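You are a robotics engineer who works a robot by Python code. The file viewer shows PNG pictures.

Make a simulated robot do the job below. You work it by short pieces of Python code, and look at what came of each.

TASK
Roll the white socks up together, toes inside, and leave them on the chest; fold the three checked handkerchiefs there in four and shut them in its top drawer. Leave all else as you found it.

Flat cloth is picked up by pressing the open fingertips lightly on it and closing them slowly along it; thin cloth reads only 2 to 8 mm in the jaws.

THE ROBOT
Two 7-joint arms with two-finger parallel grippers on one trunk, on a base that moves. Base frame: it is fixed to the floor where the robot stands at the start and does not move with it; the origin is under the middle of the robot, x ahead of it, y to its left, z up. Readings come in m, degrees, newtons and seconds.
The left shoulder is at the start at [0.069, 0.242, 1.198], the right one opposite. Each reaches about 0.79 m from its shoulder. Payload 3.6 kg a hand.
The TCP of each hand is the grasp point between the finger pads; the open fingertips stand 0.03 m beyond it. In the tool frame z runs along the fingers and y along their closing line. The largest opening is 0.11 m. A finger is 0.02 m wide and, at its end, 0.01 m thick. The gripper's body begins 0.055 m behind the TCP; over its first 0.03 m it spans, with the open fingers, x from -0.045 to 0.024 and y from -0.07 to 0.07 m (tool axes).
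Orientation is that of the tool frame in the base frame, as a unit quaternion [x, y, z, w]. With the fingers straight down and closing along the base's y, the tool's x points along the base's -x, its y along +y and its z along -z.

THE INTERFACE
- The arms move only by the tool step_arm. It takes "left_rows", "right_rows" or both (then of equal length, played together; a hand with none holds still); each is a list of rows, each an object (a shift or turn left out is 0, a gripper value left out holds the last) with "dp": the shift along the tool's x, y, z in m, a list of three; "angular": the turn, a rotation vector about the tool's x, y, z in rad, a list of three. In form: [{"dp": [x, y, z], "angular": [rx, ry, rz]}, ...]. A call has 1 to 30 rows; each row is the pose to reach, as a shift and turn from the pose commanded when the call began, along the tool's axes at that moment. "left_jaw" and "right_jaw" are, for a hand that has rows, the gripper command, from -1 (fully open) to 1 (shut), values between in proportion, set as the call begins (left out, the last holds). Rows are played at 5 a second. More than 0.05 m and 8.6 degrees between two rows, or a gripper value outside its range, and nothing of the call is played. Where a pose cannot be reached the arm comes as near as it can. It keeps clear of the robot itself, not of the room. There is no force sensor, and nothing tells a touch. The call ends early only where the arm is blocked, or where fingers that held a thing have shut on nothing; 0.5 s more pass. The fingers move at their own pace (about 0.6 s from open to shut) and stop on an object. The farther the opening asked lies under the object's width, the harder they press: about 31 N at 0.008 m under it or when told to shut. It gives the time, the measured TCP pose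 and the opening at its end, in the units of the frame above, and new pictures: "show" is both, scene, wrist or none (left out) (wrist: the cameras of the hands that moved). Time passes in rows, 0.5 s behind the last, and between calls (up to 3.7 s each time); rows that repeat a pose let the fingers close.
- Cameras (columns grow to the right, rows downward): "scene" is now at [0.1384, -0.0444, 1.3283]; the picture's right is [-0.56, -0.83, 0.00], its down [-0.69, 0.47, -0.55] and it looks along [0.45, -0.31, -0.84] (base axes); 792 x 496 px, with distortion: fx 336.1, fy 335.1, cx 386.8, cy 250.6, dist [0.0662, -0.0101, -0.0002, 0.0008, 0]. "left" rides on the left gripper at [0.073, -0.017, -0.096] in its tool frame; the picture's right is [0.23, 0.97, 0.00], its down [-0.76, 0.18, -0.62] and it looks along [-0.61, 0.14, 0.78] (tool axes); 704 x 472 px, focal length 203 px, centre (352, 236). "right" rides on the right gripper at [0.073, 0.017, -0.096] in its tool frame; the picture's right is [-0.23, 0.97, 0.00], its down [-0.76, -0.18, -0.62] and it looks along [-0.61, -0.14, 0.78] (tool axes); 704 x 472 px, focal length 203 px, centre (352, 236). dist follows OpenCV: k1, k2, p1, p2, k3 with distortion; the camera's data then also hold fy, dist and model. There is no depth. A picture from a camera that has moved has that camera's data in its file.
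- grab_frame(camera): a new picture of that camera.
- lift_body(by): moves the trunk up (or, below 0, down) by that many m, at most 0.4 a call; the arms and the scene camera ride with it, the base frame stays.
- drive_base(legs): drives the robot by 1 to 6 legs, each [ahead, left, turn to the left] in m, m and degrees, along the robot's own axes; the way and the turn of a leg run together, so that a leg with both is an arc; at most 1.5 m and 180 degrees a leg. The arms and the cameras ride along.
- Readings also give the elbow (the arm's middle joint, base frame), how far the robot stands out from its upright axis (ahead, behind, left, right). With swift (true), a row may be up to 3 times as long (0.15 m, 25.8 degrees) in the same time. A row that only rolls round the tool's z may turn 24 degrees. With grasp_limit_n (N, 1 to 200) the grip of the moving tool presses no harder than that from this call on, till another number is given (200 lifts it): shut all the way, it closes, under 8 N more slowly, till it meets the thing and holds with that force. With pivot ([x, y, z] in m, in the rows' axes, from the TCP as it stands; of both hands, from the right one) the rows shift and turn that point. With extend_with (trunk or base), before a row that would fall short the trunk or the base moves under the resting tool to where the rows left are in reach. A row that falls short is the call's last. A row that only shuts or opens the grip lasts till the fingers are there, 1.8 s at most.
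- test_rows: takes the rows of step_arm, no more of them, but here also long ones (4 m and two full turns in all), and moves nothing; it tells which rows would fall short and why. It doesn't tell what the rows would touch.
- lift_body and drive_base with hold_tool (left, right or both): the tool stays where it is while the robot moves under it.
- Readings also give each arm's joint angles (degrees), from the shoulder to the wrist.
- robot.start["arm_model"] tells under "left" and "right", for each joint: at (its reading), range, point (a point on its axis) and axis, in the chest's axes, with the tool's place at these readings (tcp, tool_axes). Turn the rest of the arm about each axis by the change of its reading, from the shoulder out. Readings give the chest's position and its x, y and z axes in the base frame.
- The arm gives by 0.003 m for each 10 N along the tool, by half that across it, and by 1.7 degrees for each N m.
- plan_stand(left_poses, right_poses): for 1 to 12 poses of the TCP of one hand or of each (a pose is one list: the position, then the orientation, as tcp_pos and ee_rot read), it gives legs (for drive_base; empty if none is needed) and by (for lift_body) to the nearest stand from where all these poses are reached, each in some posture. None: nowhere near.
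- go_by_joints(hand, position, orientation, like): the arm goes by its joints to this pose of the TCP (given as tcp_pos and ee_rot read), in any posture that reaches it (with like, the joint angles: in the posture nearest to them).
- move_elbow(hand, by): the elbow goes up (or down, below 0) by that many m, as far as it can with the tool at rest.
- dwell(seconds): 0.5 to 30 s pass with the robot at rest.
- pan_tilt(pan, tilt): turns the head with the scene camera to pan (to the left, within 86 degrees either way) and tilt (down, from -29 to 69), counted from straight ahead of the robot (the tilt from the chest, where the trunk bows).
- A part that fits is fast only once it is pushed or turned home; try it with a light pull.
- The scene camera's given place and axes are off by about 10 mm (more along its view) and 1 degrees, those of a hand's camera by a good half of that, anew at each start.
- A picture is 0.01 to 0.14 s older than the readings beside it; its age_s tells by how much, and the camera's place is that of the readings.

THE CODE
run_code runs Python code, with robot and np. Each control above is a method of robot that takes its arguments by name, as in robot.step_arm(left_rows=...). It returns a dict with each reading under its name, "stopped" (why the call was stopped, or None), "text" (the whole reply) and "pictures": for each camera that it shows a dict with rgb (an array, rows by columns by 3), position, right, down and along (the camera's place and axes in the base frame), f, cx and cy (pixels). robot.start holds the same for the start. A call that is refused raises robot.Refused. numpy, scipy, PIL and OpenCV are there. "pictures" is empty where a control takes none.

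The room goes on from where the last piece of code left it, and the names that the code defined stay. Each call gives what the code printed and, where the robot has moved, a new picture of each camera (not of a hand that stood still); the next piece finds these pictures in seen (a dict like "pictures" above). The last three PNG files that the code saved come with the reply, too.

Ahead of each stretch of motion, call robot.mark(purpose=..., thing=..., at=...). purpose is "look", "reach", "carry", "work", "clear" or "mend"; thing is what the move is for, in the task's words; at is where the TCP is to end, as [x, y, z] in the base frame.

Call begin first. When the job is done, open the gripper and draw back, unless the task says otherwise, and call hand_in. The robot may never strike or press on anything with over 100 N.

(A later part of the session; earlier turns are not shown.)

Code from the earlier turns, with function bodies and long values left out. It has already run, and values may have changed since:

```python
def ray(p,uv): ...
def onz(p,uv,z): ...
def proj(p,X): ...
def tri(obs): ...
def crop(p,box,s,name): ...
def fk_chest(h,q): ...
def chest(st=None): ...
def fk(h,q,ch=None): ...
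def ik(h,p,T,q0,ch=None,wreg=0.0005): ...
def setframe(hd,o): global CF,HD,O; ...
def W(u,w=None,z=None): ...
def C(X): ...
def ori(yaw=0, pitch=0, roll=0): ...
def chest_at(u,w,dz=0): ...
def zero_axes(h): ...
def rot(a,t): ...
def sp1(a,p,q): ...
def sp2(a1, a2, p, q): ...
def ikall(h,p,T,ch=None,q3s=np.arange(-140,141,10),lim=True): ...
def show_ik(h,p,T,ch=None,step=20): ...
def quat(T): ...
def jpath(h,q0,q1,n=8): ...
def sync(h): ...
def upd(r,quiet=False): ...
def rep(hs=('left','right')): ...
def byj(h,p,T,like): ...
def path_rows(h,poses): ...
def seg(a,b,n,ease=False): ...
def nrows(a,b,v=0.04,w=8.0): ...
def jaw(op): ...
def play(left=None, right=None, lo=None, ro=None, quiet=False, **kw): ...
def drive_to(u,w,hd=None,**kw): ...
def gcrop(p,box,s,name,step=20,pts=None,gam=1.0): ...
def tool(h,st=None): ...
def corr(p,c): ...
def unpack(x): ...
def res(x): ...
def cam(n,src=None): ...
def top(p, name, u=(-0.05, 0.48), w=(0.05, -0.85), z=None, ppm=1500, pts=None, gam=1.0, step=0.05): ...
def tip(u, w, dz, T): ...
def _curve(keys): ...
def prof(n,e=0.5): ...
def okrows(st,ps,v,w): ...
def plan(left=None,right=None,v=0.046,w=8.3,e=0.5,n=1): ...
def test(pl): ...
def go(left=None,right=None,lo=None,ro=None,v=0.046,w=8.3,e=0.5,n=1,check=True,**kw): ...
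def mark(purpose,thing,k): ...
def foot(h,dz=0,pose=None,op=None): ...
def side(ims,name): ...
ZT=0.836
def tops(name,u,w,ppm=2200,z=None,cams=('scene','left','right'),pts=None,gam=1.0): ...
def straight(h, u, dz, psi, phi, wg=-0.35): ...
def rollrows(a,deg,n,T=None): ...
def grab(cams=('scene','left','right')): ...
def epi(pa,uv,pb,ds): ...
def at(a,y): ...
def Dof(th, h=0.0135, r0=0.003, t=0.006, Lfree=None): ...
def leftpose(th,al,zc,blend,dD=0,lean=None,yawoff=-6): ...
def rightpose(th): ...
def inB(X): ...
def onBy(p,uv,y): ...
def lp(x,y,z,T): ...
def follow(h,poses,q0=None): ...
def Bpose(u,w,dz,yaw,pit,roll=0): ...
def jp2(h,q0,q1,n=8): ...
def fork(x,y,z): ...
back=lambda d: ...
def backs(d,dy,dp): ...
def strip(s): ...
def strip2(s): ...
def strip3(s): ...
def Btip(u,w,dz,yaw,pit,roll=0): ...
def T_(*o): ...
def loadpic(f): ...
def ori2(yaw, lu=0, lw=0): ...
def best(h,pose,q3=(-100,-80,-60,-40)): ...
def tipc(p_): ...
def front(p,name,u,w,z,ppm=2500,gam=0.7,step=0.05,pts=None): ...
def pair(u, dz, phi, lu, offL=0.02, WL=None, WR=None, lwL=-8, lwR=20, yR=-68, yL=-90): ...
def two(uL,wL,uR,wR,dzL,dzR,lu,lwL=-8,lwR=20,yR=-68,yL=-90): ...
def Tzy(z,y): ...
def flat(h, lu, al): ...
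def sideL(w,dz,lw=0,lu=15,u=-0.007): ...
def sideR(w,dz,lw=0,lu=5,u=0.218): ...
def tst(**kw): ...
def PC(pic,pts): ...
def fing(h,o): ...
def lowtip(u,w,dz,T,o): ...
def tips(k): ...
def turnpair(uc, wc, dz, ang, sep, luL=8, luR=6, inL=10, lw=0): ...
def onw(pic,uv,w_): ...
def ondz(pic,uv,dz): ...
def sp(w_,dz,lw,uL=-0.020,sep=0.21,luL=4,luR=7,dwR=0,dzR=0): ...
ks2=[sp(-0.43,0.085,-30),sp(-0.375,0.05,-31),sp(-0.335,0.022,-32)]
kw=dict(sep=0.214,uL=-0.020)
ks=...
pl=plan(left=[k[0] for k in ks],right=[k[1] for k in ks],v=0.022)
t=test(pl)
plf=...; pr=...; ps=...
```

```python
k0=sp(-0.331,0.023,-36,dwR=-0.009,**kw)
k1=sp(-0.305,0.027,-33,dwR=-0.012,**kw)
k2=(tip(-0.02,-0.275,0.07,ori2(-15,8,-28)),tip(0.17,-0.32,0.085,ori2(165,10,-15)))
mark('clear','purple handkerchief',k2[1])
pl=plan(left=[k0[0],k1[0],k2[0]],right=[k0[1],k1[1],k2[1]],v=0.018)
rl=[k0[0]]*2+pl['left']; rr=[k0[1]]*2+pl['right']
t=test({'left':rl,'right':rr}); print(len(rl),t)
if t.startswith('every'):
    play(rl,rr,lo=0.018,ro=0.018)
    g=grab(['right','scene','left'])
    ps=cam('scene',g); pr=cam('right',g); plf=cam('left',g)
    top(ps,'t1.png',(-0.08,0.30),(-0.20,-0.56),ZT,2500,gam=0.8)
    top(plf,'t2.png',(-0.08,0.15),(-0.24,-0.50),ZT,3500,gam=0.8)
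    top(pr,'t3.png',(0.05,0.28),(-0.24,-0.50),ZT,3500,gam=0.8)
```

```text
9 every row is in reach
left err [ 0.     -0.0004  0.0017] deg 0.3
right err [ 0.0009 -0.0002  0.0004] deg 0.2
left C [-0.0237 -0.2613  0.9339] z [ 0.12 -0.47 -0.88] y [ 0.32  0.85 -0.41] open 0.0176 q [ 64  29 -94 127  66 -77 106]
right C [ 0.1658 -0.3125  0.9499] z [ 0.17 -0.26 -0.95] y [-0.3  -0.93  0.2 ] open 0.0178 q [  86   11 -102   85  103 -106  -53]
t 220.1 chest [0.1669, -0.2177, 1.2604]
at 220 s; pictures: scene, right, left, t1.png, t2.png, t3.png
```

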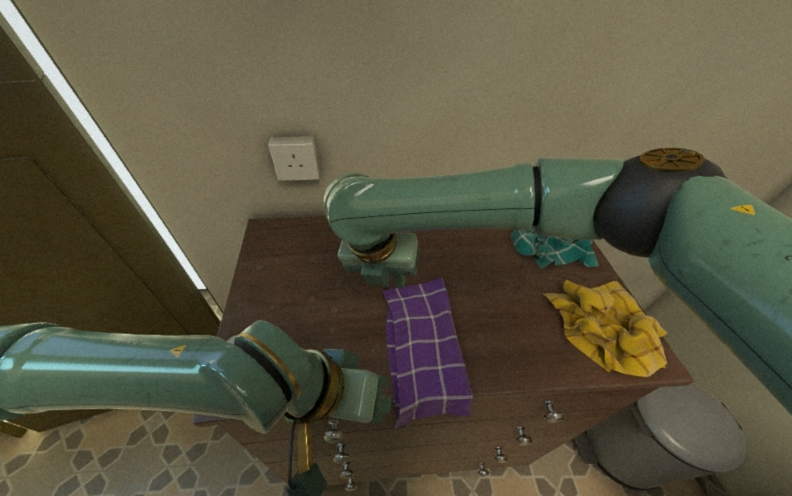

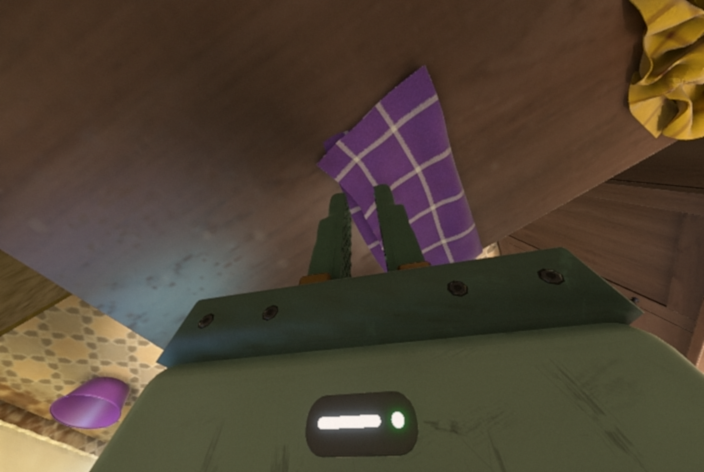

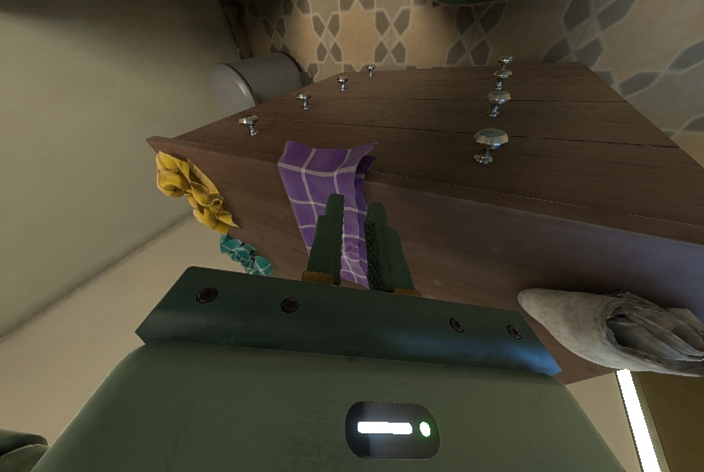

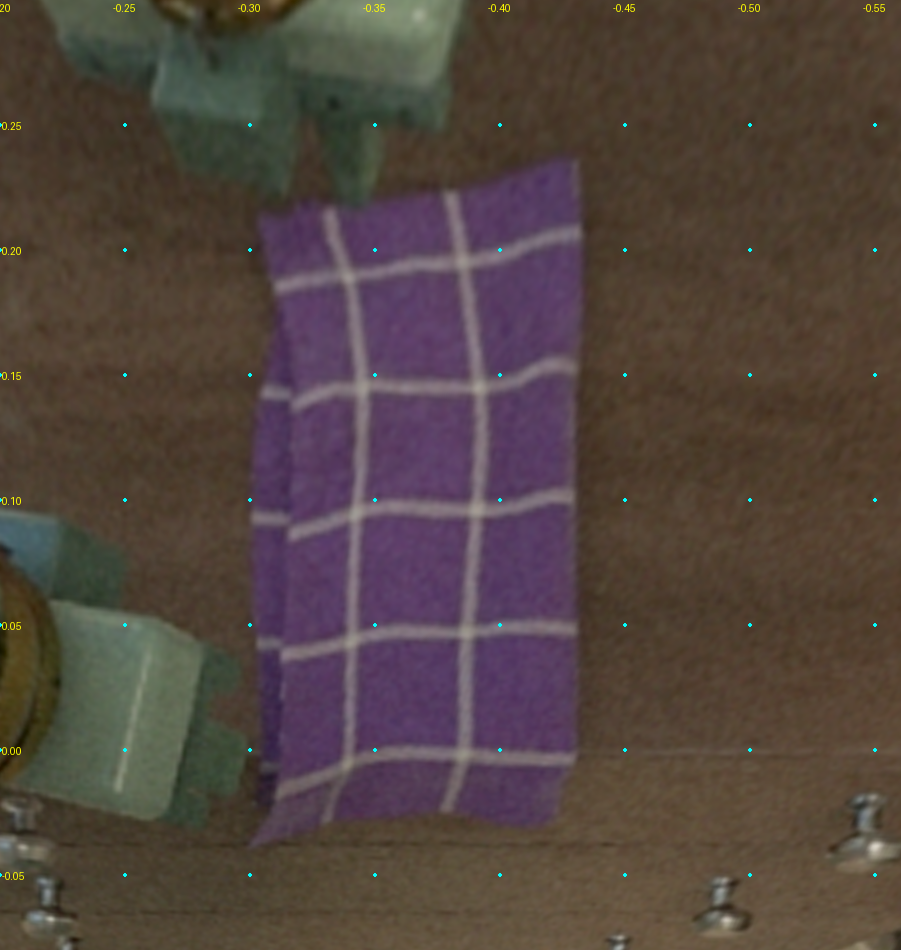

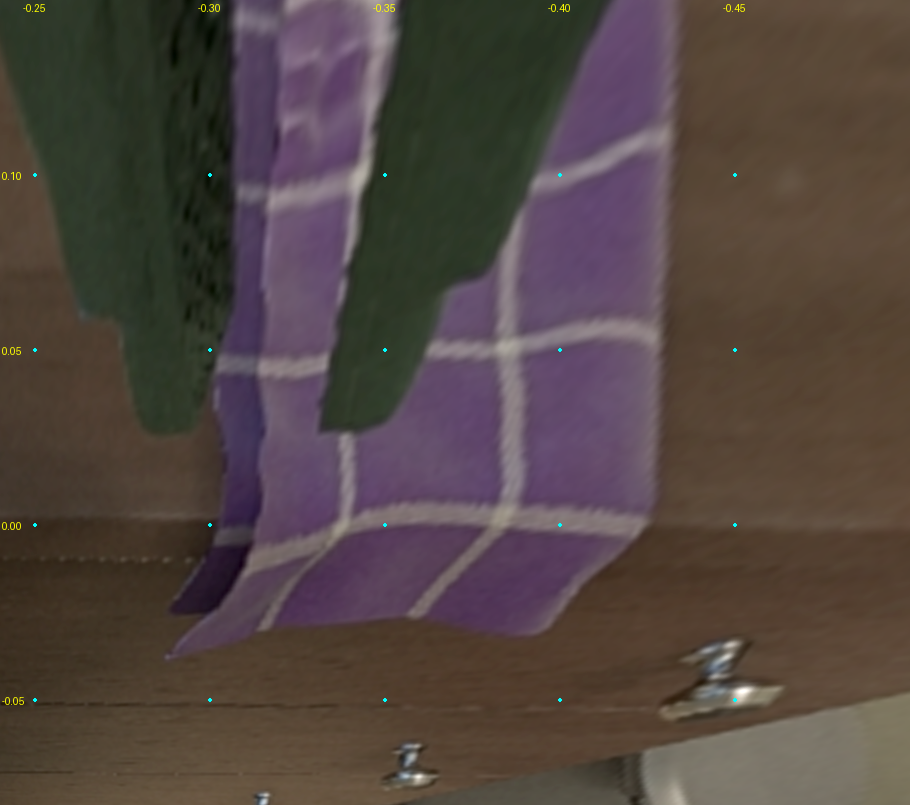

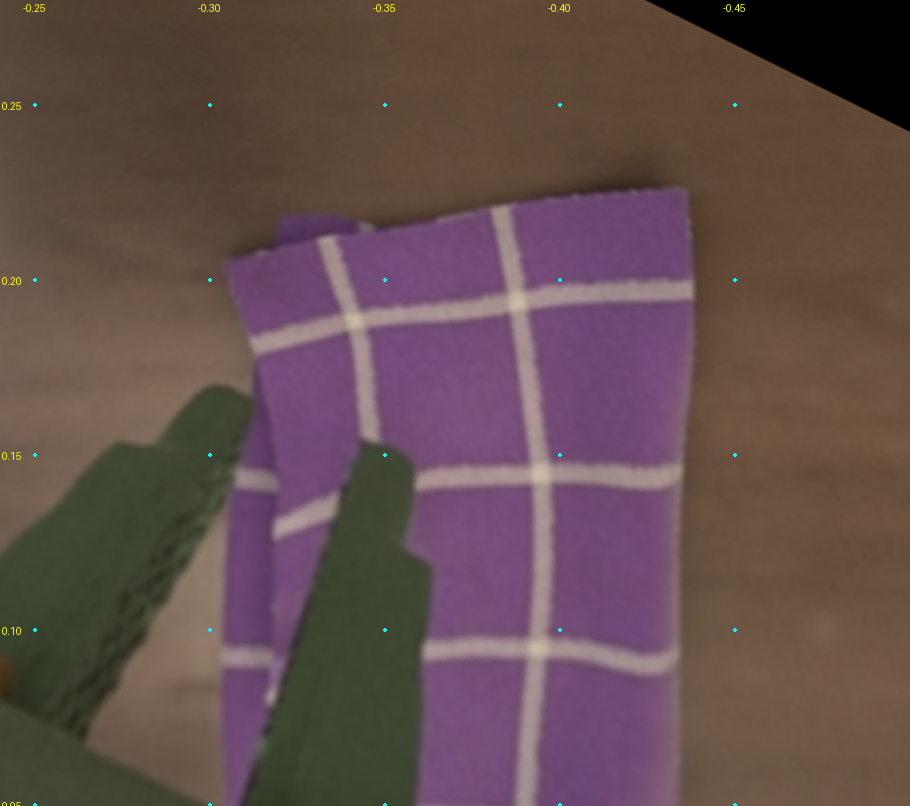

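```python
def T2(*o):
    # points given as (pic,(u,w)) read from top views on the plane ZT
    return T_(*[(p,tuple(np.ravel(proj(p,W(x[0],x[1],ZT))))) for p,x in o])-np.array([0,0,ZT])
print(T2((ps,(-0.038,-0.300)),(plf,(-0.038,-0.288))))
print(T2((ps,(-0.030,-0.421)),(plf,(-0.031,-0.394))))
print(T2((ps,(-0.024,-0.379)),(plf,(-0.027,-0.358))))
print(T2((ps,(-0.029,-0.331)),(plf,(-0.030,-0.315))))
print(T2((ps,(-0.005,-0.430)),(plf,(0.0,-0.425))))
gcrop(plf,(260,120,400,220),8,'l.png',gam=0.7); gcrop(ps,(380,370,490,440),10,'s.png',gam=0.7)
```

```text
C [-0.0288 -0.3008  0.8085] [[-0.8, -1.6], [-0.8, -2.5]]
[-0.0288 -0.3008 -0.0275]
C [-0.0183 -0.4299  0.8024] [[-0.8, -1.9], [-0.8, -2.3]]
[-0.0183 -0.4299 -0.0336]
C [-0.0135 -0.385   0.8046] [[-0.5, -1.2], [-0.5, -1.6]]
[-0.0135 -0.385  -0.0314]
C [-0.0184 -0.3336  0.8059] [[-0.8, -1.7], [-0.8, -2.4]]
[-0.0184 -0.3336 -0.0301]
C [-0.0007 -0.4303  0.832 ] [[-1.0, -2.0], [-1.1, -2.4]]
[-0.0007 -0.4303 -0.004 ]
at 220 s; pictures: l.png, s.png
```

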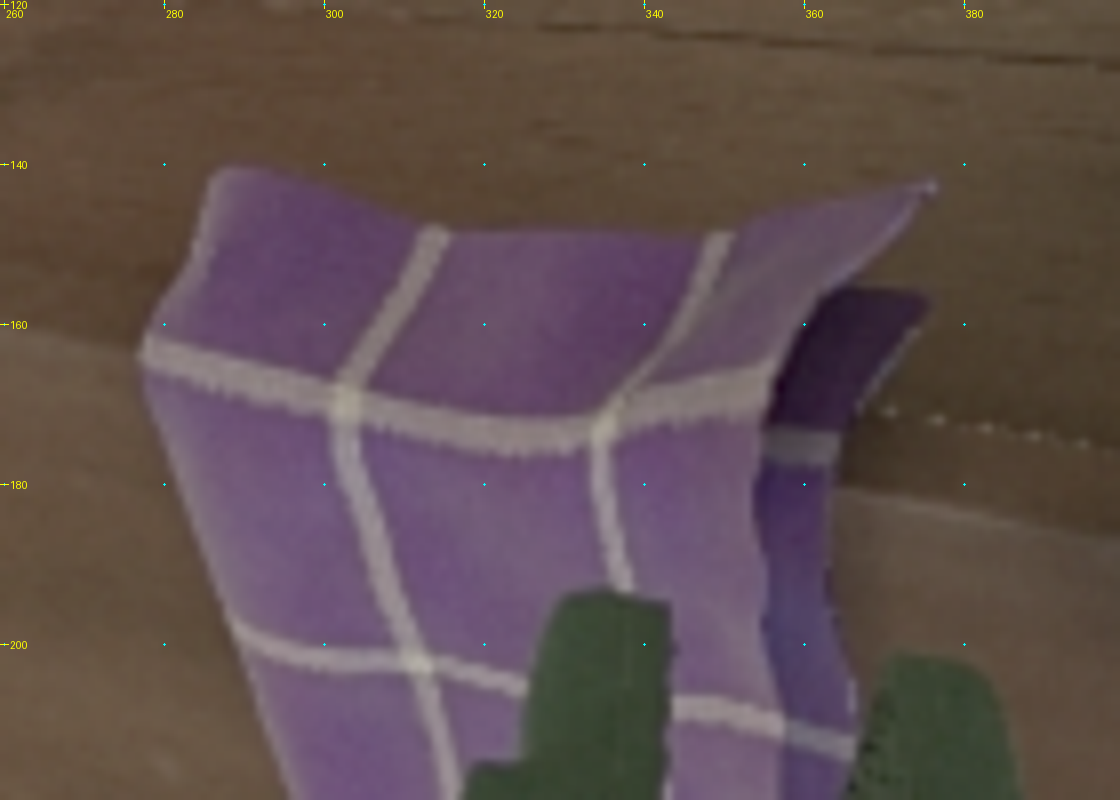

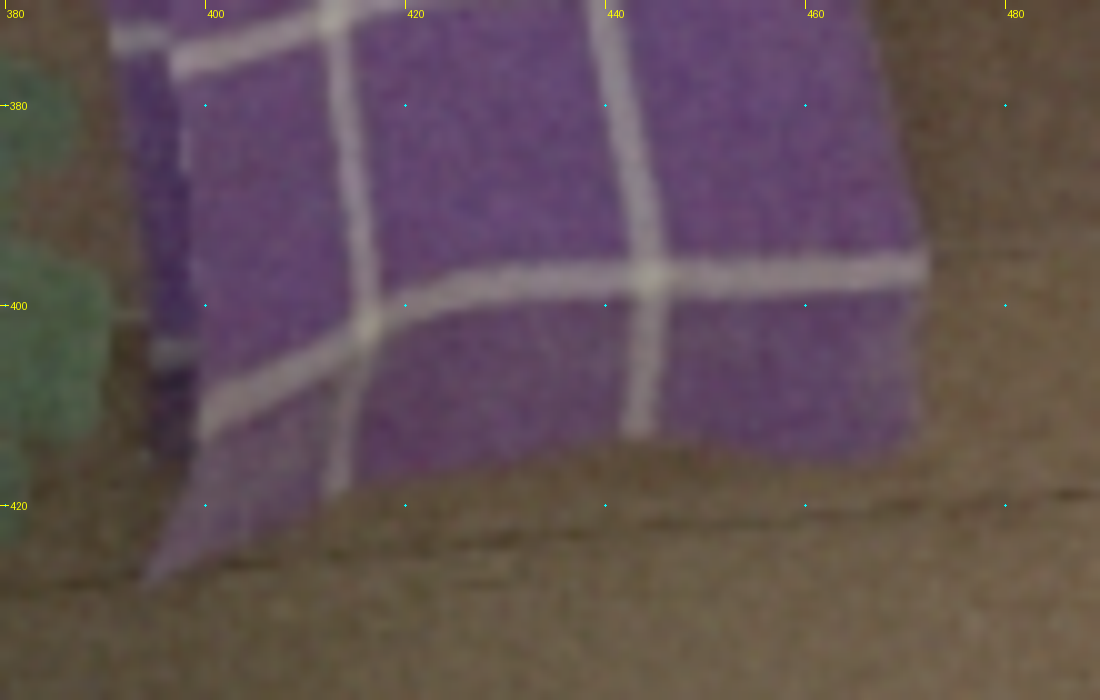

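```python
def vpair(uc,wc,dz,lu,sep=0.080,inL=32,inR=22):
    return tip(uc-0.002,wc+sep/2,dz,ori2(-90,lu,-inL)),tip(uc+0.002,wc-sep/2,dz,ori2(90,lu,inR))
o=0.075
for aL,aR,lu in ((40,20,75),(43,24,75),(43,24,70),(46,28,70)):
    TL=flat('left',lu,aL); TR=flat('right',lu,aR)
    sL=np.tan(np.radians(aL)); sR=np.tan(np.radians(aR))
    L=[tip(-0.025,-0.262,0.055,flat('left',22,-10)),tip(-0.045,-0.275,0.025,flat('left',50,aL)),lowtip(-0.042,-0.331+0.042*sL*0.7,-0.046,TL,o),lowtip(0.001,-0.331,-0.046,TL,o)]
    Rr=[tip(0.07,-0.39,0.075,ori2(125,15,10)),tip(-0.035,-0.425,0.035,flat('right',48,aR)),lowtip(-0.042,-0.409-0.045*sR,-0.049,TR,o),lowtip(0.004,-0.409,-0.049,TR,o)]
    t=tst(left=L,right=Rr,v=0.046,w=9); print(aL,aR,lu,t[:400])
```

```text
40 20 75 left hand would fall short: row 10, 11, 12, 13, 14, 15, 16, 17, 18, 19, 20, 21, 22, 23, 24 (row 10: the arm would meet the robot's body; short by 0.002 m and 6.0 degrees; another posture of the arm reaches the last pose; with extend_with the robot looks for a place from which the rows are in reach) right hand would fall short: row 14 (row 14: joint 4 at its end (1 is at the shoulder); short by 0.0
43 24 75 left hand would fall short: row 10, 11, 12, 13, 14, 15, 16, 17, 18, 19, 20, 21, 22, 23, 24 (row 10: the arm would meet the robot's body; short by 0.002 m and 7.0 degrees; another posture of the arm reaches the last pose; with extend_with the robot looks for a place from which the rows are in reach)
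43 24 70 left hand would fall short: row 10, 11, 12, 13, 14, 15, 16, 17, 18, 19, 20, 21, 22, 23 (row 10: the arm would meet the robot's body; short by 0.003 m and 8.0 degrees; another posture of the arm reaches the last pose; with extend_with the robot looks for a place from which the rows are in reach) right hand would fall short: row 14 (row 14: joint 4 at its end (1 is at the shoulder); short by 0.008 m
46 28 70 left hand would fall short: row 10, 11, 12, 13, 14, 15, 16, 17, 18, 19, 20, 21, 22, 23, 24 (row 10: the arm would meet the robot's body; short by 0.002 m and 6.0 degrees; another posture of the arm reaches the last pose; with extend_with the robot looks for a place from which the rows are in reach)
at 220 s; pictures: scene
```

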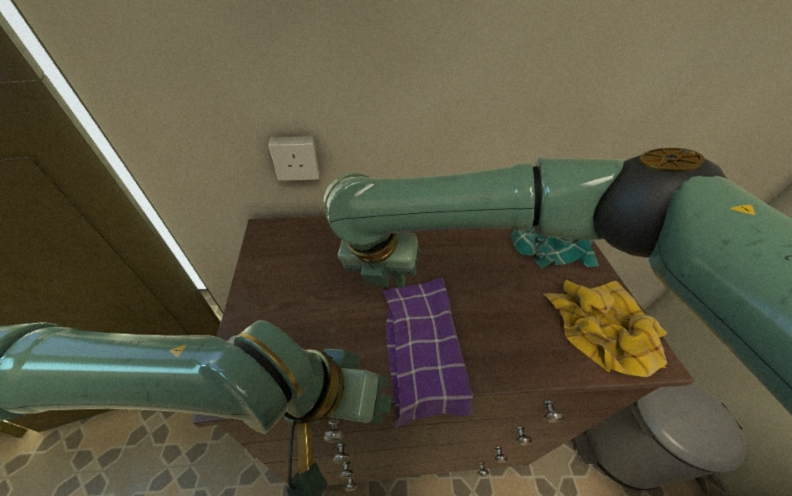

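```python
def pq(k): return [float(x) for x in k[0]]+[float(x) for x in quat(k[1])]
def scoopkeys(wL,wR,aL,aR,lu,o=0.075,dzL=-0.046,dzR=-0.049):
    TL=flat('left',lu,aL); TR=flat('right',lu,aR)
    sL=np.tan(np.radians(aL)); sR=np.tan(np.radians(aR))
    L=[lowtip(-0.042,wL+0.042*sL*0.7,dzL,TL,o),lowtip(0.001,wL,dzL,TL,o),lowtip(-0.011,wL,0.0,TL,o)]
    Rr=[lowtip(-0.042,wR-0.045*sR,dzR,TR,o),lowtip(0.004,wR,dzR,TR,o),lowtip(-0.008,wR,0.0,TR,o)]
    return L,Rr
for aL,aR,lu in ((40,25,75),(35,35,75),(30,30,75),(40,30,70)):
    L,Rr=scoopkeys(-0.331,-0.409,aL,aR,lu)
    e=[vpair(0.15,-0.225,0.27,0),vpair(-0.078,-0.225,0.10,-25),vpair(0.085,-0.225,0.025,-35)]
    for extra in (0,1):
        r=robot.plan_stand(left_poses=[pq(k) for k in L+[x[0] for x in e]*extra],right_poses=[pq(k) for k in Rr+[x[1] for x in e]*extra])
        print(aL,aR,lu,extra,{k:r.get(k) for k in ('legs','by')} if isinstance(r,dict) else r, r['text'][:200] if isinstance(r,dict) else '')
```

```text
40 25 75 0 {'legs': [], 'by': 0.0} legs: []
by: 0.0
40 25 75 1 {'legs': [], 'by': 0.0} legs: []
by: 0.0
35 35 75 0 {'legs': [], 'by': 0.0} legs: []
by: 0.0
35 35 75 1 {'legs': [], 'by': 0.0} legs: []
by: 0.0
30 30 75 0 {'legs': [], 'by': 0.0} legs: []
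by: 0.0
30 30 75 1 {'legs': [], 'by': 0.0} legs: []
by: 0.0
40 30 70 0 {'legs': [], 'by': 0.0} legs: []
by: 0.0
40 30 70 1 {'legs': [], 'by': 0.0} legs: []
by: 0.0
at 220 s; pictures: scene
```

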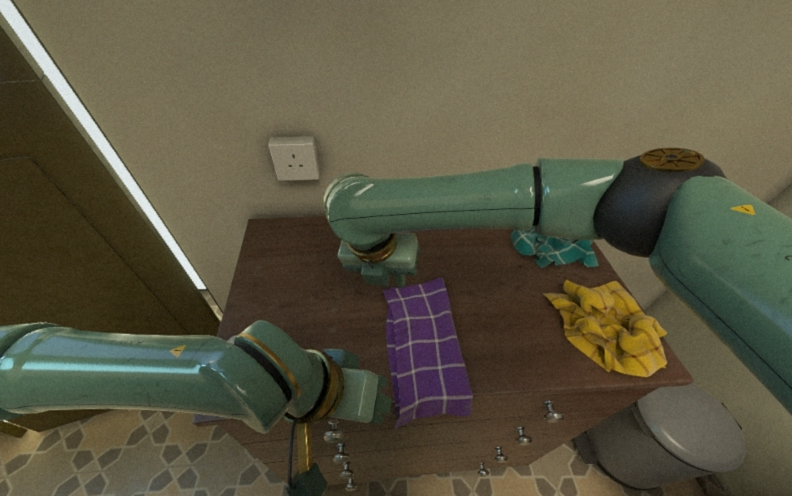

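```python
d,dt=drive_to(-0.33,-0.355); print(d,dt)
robot.mark(purpose='reach',thing='purple handkerchief',at=[float(x) for x in W(0.0,-0.331,ZT)])
r=robot.drive_base(legs=[[float(d[0]),float(d[1]),0.0]])
upd(r); sync('left'); sync('right'); print(r['stopped']); rep()
print([l for l in r['text'].split('\n') if 'robot x' in l])
g=grab(['right','scene','left'])
ps=cam('scene',g); pr=cam('right',g); plf=cam('left',g)
top(ps,'t1.png',(-0.08,0.46),(0.02,-0.82),ZT,1400,gam=0.8)
top(plf,'t2.png',(-0.08,0.15),(-0.24,-0.50),ZT,3500,gam=0.8)
```

```text
[-0.0081 -0.1022  0.    ] -0.19370484019723558
left C [-0.0323 -0.3671  0.9338] z [ 0.12 -0.47 -0.88] y [ 0.32  0.85 -0.41] open 0.0176 q [ 64  29 -94 127  66 -77 105]
right C [ 0.1571 -0.4182  0.9495] z [ 0.17 -0.26 -0.95] y [-0.3  -0.93  0.2 ] open 0.0178 q [  86   11 -102   85  103 -106  -53]
t 221.7 chest [0.1314, -0.3177, 1.2605]
None
left C [-0.0323 -0.3671  0.9338] z [ 0.12 -0.47 -0.88] y [ 0.32  0.85 -0.41] open 0.0176 q [ 64  29 -94 127  66 -77 105]
right C [ 0.1571 -0.4182  0.9495] z [ 0.17 -0.26 -0.95] y [-0.3  -0.93  0.2 ] open 0.0178 q [  86   11 -102   85  103 -106  -53]
t 221.7 chest [0.1314, -0.3177, 1.2605]
['robot x, y, heading: [0.1017, -0.3072, -14.9]']
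at 222 s; pictures: scene, right, left, t1.png, t2.png
```

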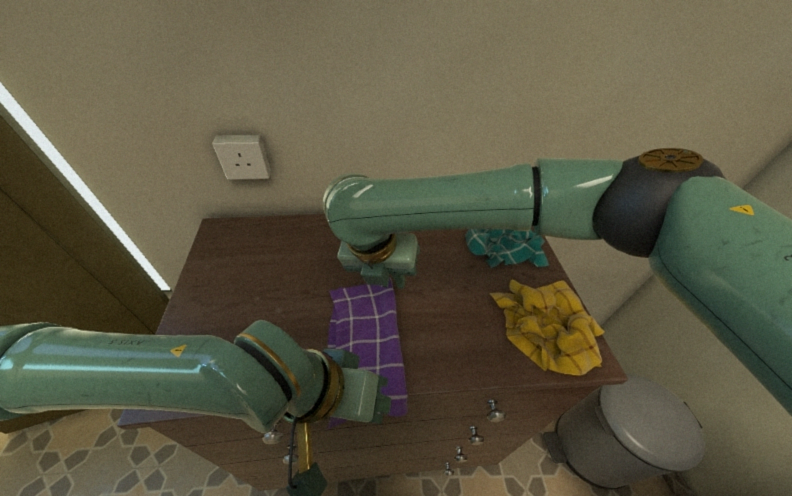

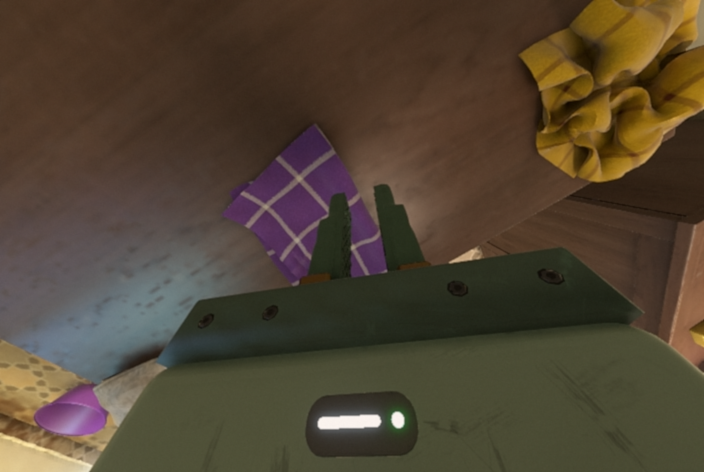

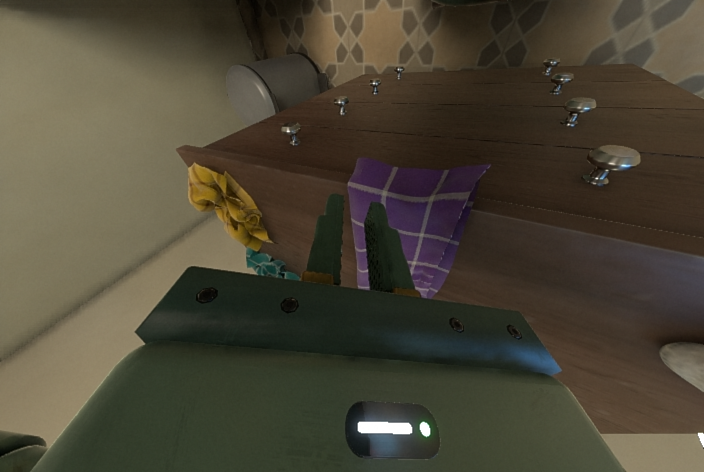

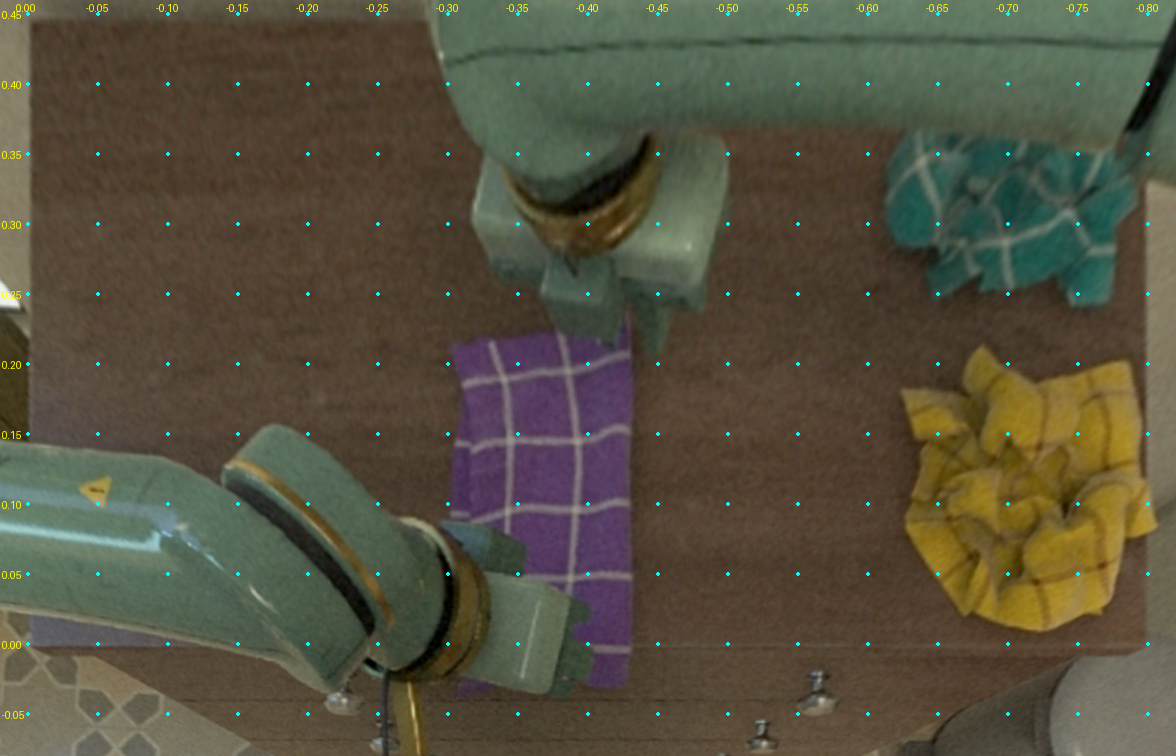

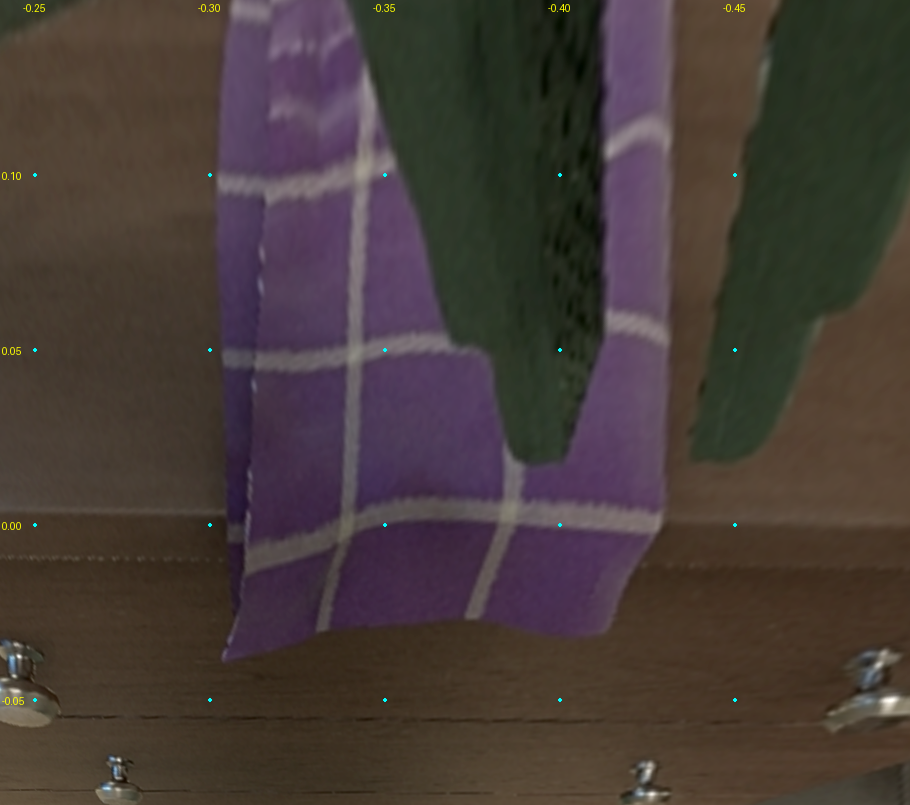

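```python
for aL,aR,lu in ((35,35,75),(38,35,75),(40,38,75),(40,38,70)):
    Ls,Rs=scoopkeys(-0.330,-0.405,aL,aR,lu)
    L=[tip(-0.03,-0.345,0.055,flat('left',22,-5)),tip(-0.045,-0.315,0.025,flat('left',50,aL))]+Ls[:2]
    Rr=[tip(0.06,-0.43,0.07,ori2(125,15,15)),tip(-0.035,-0.43,0.035,flat('right',48,aR))]+Rs[:2]
    t=tst(left=L,right=Rr,v=0.046,w=9); print(aL,aR,lu,t[:400])
```

```text
35 35 75 left hand would fall short: row 11, 12, 13, 14, 15, 16, 17, 18, 19, 20, 21, 22, 23 (row 11: the arm would meet the robot's body; short by 0.006 m and 11.0 degrees; another posture of the arm reaches the last pose; with extend_with the robot looks for a place from which the rows are in reach)
38 35 75 left hand would fall short: row 10, 11, 12, 13, 14, 15, 16, 17, 18, 19, 20, 21, 22, 23 (row 10: the arm would meet the robot's body; short by 0.002 m and 3.0 degrees; another posture of the arm reaches the last pose; with extend_with the robot looks for a place from which the rows are in reach)
40 38 75 left hand would fall short: row 10, 11, 12, 13, 14, 15, 16, 17, 18, 19, 20, 21, 22, 23 (row 10: the arm would meet the robot's body; short by 0.002 m and 4.0 degrees; another posture of the arm reaches the last pose; with extend_with the robot looks for a place from which the rows are in reach)
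40 38 70 left hand would fall short: row 11, 12, 13, 14, 15, 16, 17, 18, 19, 20, 21, 22, 23 (row 11: the arm would meet the robot's body; short by 0.003 m and 7.0 degrees; another posture of the arm reaches the last pose; with extend_with the robot looks for a place from which the rows are in reach)
at 222 s; pictures: scene
```

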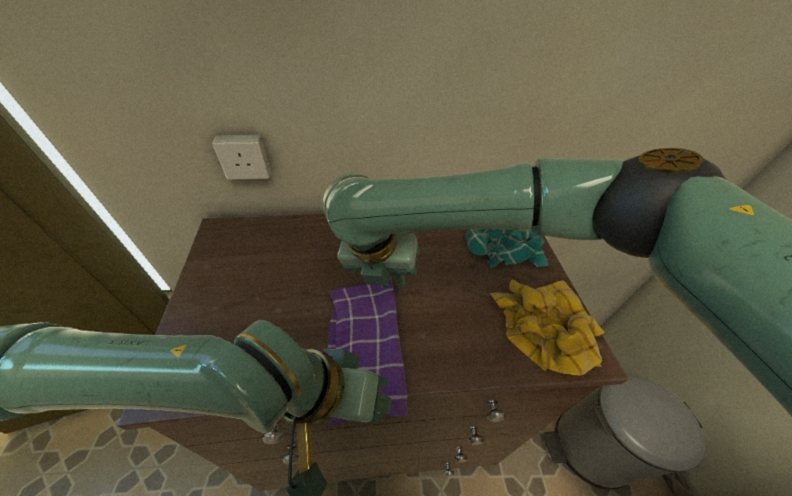

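```python
aL,aR,lu=38,35,75
Ls,Rs=scoopkeys(-0.330,-0.405,aL,aR,lu)
L=[tip(-0.03,-0.345,0.055,flat('left',22,-5)),tip(-0.045,-0.315,0.025,flat('left',50,aL))]+Ls[:2]
pl=plan(left=L)
for i,k in enumerate(pl['left']): print(i+1,np.round(tips(k),3),np.round(C(k[0]-0.19*k[1][:,2]),3),best('left',k)[:2])
for k1 in (tip(-0.01,-0.345,0.055,flat('left',10,0)),tip(-0.02,-0.33,0.055,ori2(-90,10,-20)),tip(-0.02,-0.33,0.05,ori2(-100,15,-25)),tip(-0.02,-0.32,0.045,ori2(-110,20,-25))):
    print(tst(left=[k1,L[1]]+Ls[:2],v=0.046,w=9)[:200])
```

```text
1 [-0.029 -0.38   0.071] [-0.055 -0.283  1.103] [[71, 27, -100, 127, 67, -74, 106], [50, 27, -80, 127, 70, -91, 98]]
2 [-0.029 -0.379  0.07 ] [-0.055 -0.289  1.105] [[71, 26, -100, 126, 69, -77, 103], [51, 26, -80, 126, 72, -94, 96]]
3 [-0.029 -0.378  0.07 ] [-0.055 -0.295  1.108] [[72, 25, -100, 126, 71, -80, 100], [51, 25, -80, 126, 74, -98, 93]]
4 [-0.029 -0.376  0.069] [-0.057 -0.302  1.11 ] [[72, 23, -100, 125, 73, -83, 97], [51, 23, -80, 125, 75, -103, 91]]
5 [-0.029 -0.373  0.068] [-0.059 -0.309  1.112] [[72, 22, -100, 125, 75, -88, 94], [51, 22, -80, 125, 77, -108, 88]]
6 [-0.029 -0.37   0.066] [-0.063 -0.317  1.113] [[72, 20, -100, 125, 77, -92, 91], [51, 20, -80, 125, 78, -113, 86]]
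7 [-0.03  -0.367  0.065] [-0.067 -0.324  1.113] [[72, 19, -100, 124, 79, -97, 88], [50, 19, -80, 124, 80, -119, 83]]
8 [-0.03  -0.363  0.063] [-0.074 -0.332  1.112] [[71, 17, -100, 124, 80, -103, 85], [49, 17, -80, 124, 81, -126, 80]]
9 [-0.03  -0.359  0.061] [-0.081 -0.338  1.11 ] [[70, 16, -100, 124, 81, -109, 82], [47, 16, -80, 124, 81, -133, 77]]
10 [-0.03  -0.355  0.059] [-0.09  -0.344  1.107] [[68, 14, -100, 124, 82, -116, 79], [45, 14, -80, 124, 82, -140, 74]]
11 [-0.03  -0.35   0.057] [-0.1   -0.349  1.102] [[66, 13, -100, 124, 83, -123, 76], [42, 13, -80, 124, 82, -147, 71]]
12 [-0.03  -0.346  0.055] [-0.111 -0.352  1.096] [[64, 12, -100, 124, 83, -130, 73], [39, 12, -80, 124, 80, -153, 66]]
13 [-0.03  -0.342  0.053] [-0.126 -0.336  1.087] [[59, 15, -100, 127, 74, -131, 65], [35, 15, -80, 127, 65, -145, 51]]
14 [-0.032 -0.337  0.05 ] [-0.141 -0.314  1.076] [[54, 19, -100, 131, 60, -127, 54], [31, 19, -80, 131, 49, -133, 34]]
15 [-0.035 -0.33   0.046] [-0.155 -0.29   1.062] [[49, 25, -100, 133, 45, -119, 40], [27, 25, -80, 133, 35, -119, 19]]
16 [-0.039 -0.324  0.041] [-0.166 -0.266  1.047] [[44, 30, -100, 135, 30, -109, 27], [23, 30, -80, 135, 22, -105, 6]]
17 [-0.042 -0.318  0.035] [-0.173 -0.242  1.03 ] [[40, 36, -100, 135, 17, -96, 15], [20, 36, -80, 135, 12, -91, -4]]
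18 [-0.044 -0.315  0.029] [-0.177 -0.222  1.013] [[38, 40, -100, 134, 5, -83, 7], [19, 40, -80, 134, 4, -77, -12]]
19 [-0.044 -0.315  0.022] [-0.182 -0.207  0.992] [[35, 43, -100, 132, -7, -73, 3], [16, 43, -80, 132, -7, -65, -14]]
20 [-0.042 -0.314  0.01 ] [-0.192 -0.198  0.959] [[31, 44, -100, 126, -23, -65, 9], [13, 44, -80, 126, -24, -55, -8]]
21 [-0.04  -0.314 -0.002] [-0.198 -0.191  0.925] [[28, 44, -100, 120, -38, -61, 18], [11, 44, -80, 120, -42, -48, 3]]
22 [-0.037 -0.313 -0.009] [-0.201 -0.185  0.898] [[26, 43, -100, 114, -51, -59, 27], [9, 43, -80, 114, -58, -45, 17]]
23 [-0.033 -0.314 -0.01 ] [-0.2   -0.183  0.883] [[25, 42, -100, 110, -58, -60, 34], [9, 42, -80, 110, -68, -45, 25]]
24 [-0.013 -0.324 -0.01 ] [-0.181 -0.193  0.883] [[28, 40, -100, 109, -55, -59, 33], [12, 40, -80, 109, -64, -44, 23]]
25 [ 0.009 -0.336 -0.01 ] [-0.159 -0.205  0.883] [[31, 37, -100, 107, -52, -58, 32], [15, 37, -80, 107, -61, -43, 21]]
left hand would fall short: row 15, 16, 17, 18, 19, 20, 21, 22, 23, 24 (row 15: the arm would meet the robot's body; short by 0.012 m and 7.0 degrees; another posture of the arm reaches the last pose;
every row is in reach
every row is in reach
every row is in reach
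at 222 s; pictures: scene
```

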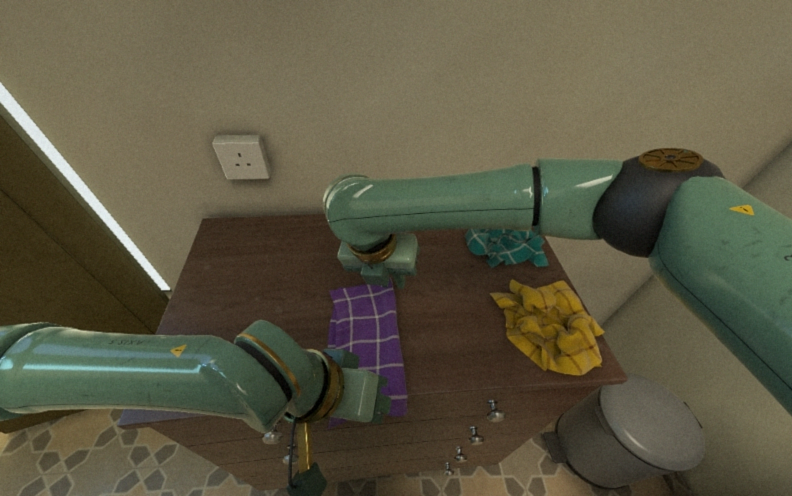

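```python
L=[tip(-0.022,-0.33,0.05,ori2(-100,15,-25)),tip(-0.045,-0.315,0.025,flat('left',50,aL))]+Ls[:2]
Rr=[tip(0.06,-0.43,0.07,ori2(125,15,15)),tip(-0.035,-0.43,0.035,flat('right',48,aR))]+Rs[:2]
pl=plan(left=L,right=Rr,v=0.04,w=8.4); t=test(pl); print(len(pl['left']),t)
def lowpos(k,o): 
    y=k[1][:,1]*np.sign(k[1][2,1]); return tips((k[0]-y*o/2,k[1]))
for a,b in list(zip(pl['left'],pl['right']))[-12:]: print(np.round(lowpos(a,0.075),3),np.round(lowpos(b,0.075),3))
```

```text
24 every row is in reach
[-0.057 -0.323  0.037] [-0.02  -0.449  0.035]
[-0.057 -0.317  0.029] [-0.043 -0.447  0.023]
[-0.061 -0.311  0.021] [-0.055 -0.445  0.011]
[-0.065 -0.306  0.012] [-0.054 -0.443 -0.001]
[-0.066 -0.302  0.003] [-0.052 -0.442 -0.016]
[-0.063 -0.301 -0.006] [-0.049 -0.44  -0.031]
[-0.058 -0.302 -0.02 ] [-0.047 -0.439 -0.042]
[-0.053 -0.304 -0.035] [-0.044 -0.438 -0.048]
[-0.047 -0.306 -0.044] [-0.041 -0.436 -0.049]
[-0.041 -0.307 -0.046] [-0.029 -0.428 -0.049]
[-0.022 -0.317 -0.046] [-0.012 -0.416 -0.049]
[ 0.001 -0.33  -0.046] [ 0.004 -0.405 -0.049]
at 222 s; pictures: scene
```

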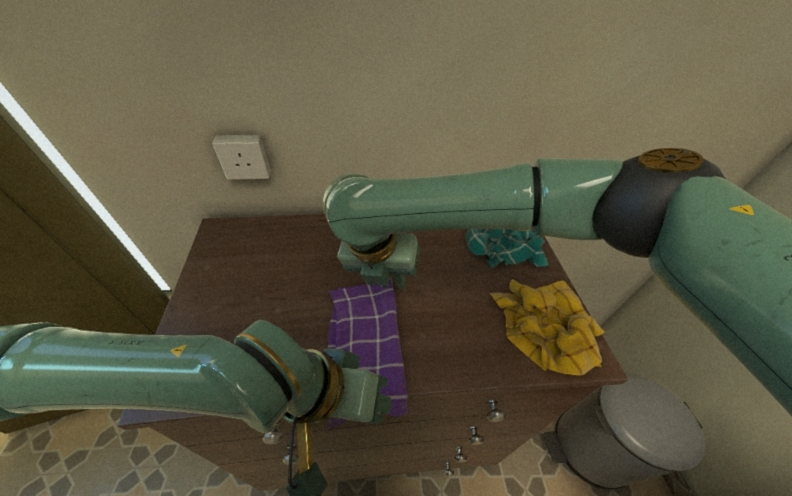

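```python
mark('reach','purple handkerchief',L[-1])
play(pl['left'],pl['right'],lo=0.075,ro=0.075)
def look3(lb=(250,100,480,300),rb=(230,100,460,300),tb=((-0.08,0.26),(-0.2,-0.54)),ppm=2500):
    global g,ps,pr,plf
    g=grab(['right','scene','left'])
    ps=cam('scene',g); pr=cam('right',g); plf=cam('left',g)
    gcrop(plf,lb,5,'l.png',gam=0.75); gcrop(pr,rb,5,'r.png',gam=0.75)
    top(ps,'t1.png',tb[0],tb[1],ZT,ppm,gam=0.8)
look3()
```

```text
left err [-0.0007  0.0004 -0.0001] deg 0.2
right err [-0.0014  0.0006  0.0006] deg 0.4
left C [-0.0149 -0.3178  0.8339] z [ 0.76 -0.59 -0.26] y [ 0.2  -0.16  0.97] open 0.075 q [  50   30 -125  106  -38  -78   49]
right C [-0.0132 -0.4154  0.8316] z [ 0.79  0.55 -0.26] y [-0.21 -0.15 -0.96] open 0.0755 q [  34   38 -105  107  -49  -65   37]
t 227.1 chest [0.131, -0.3166, 1.2613]
at 227 s; pictures: scene, right, left, l.png, r.png, t1.png
```

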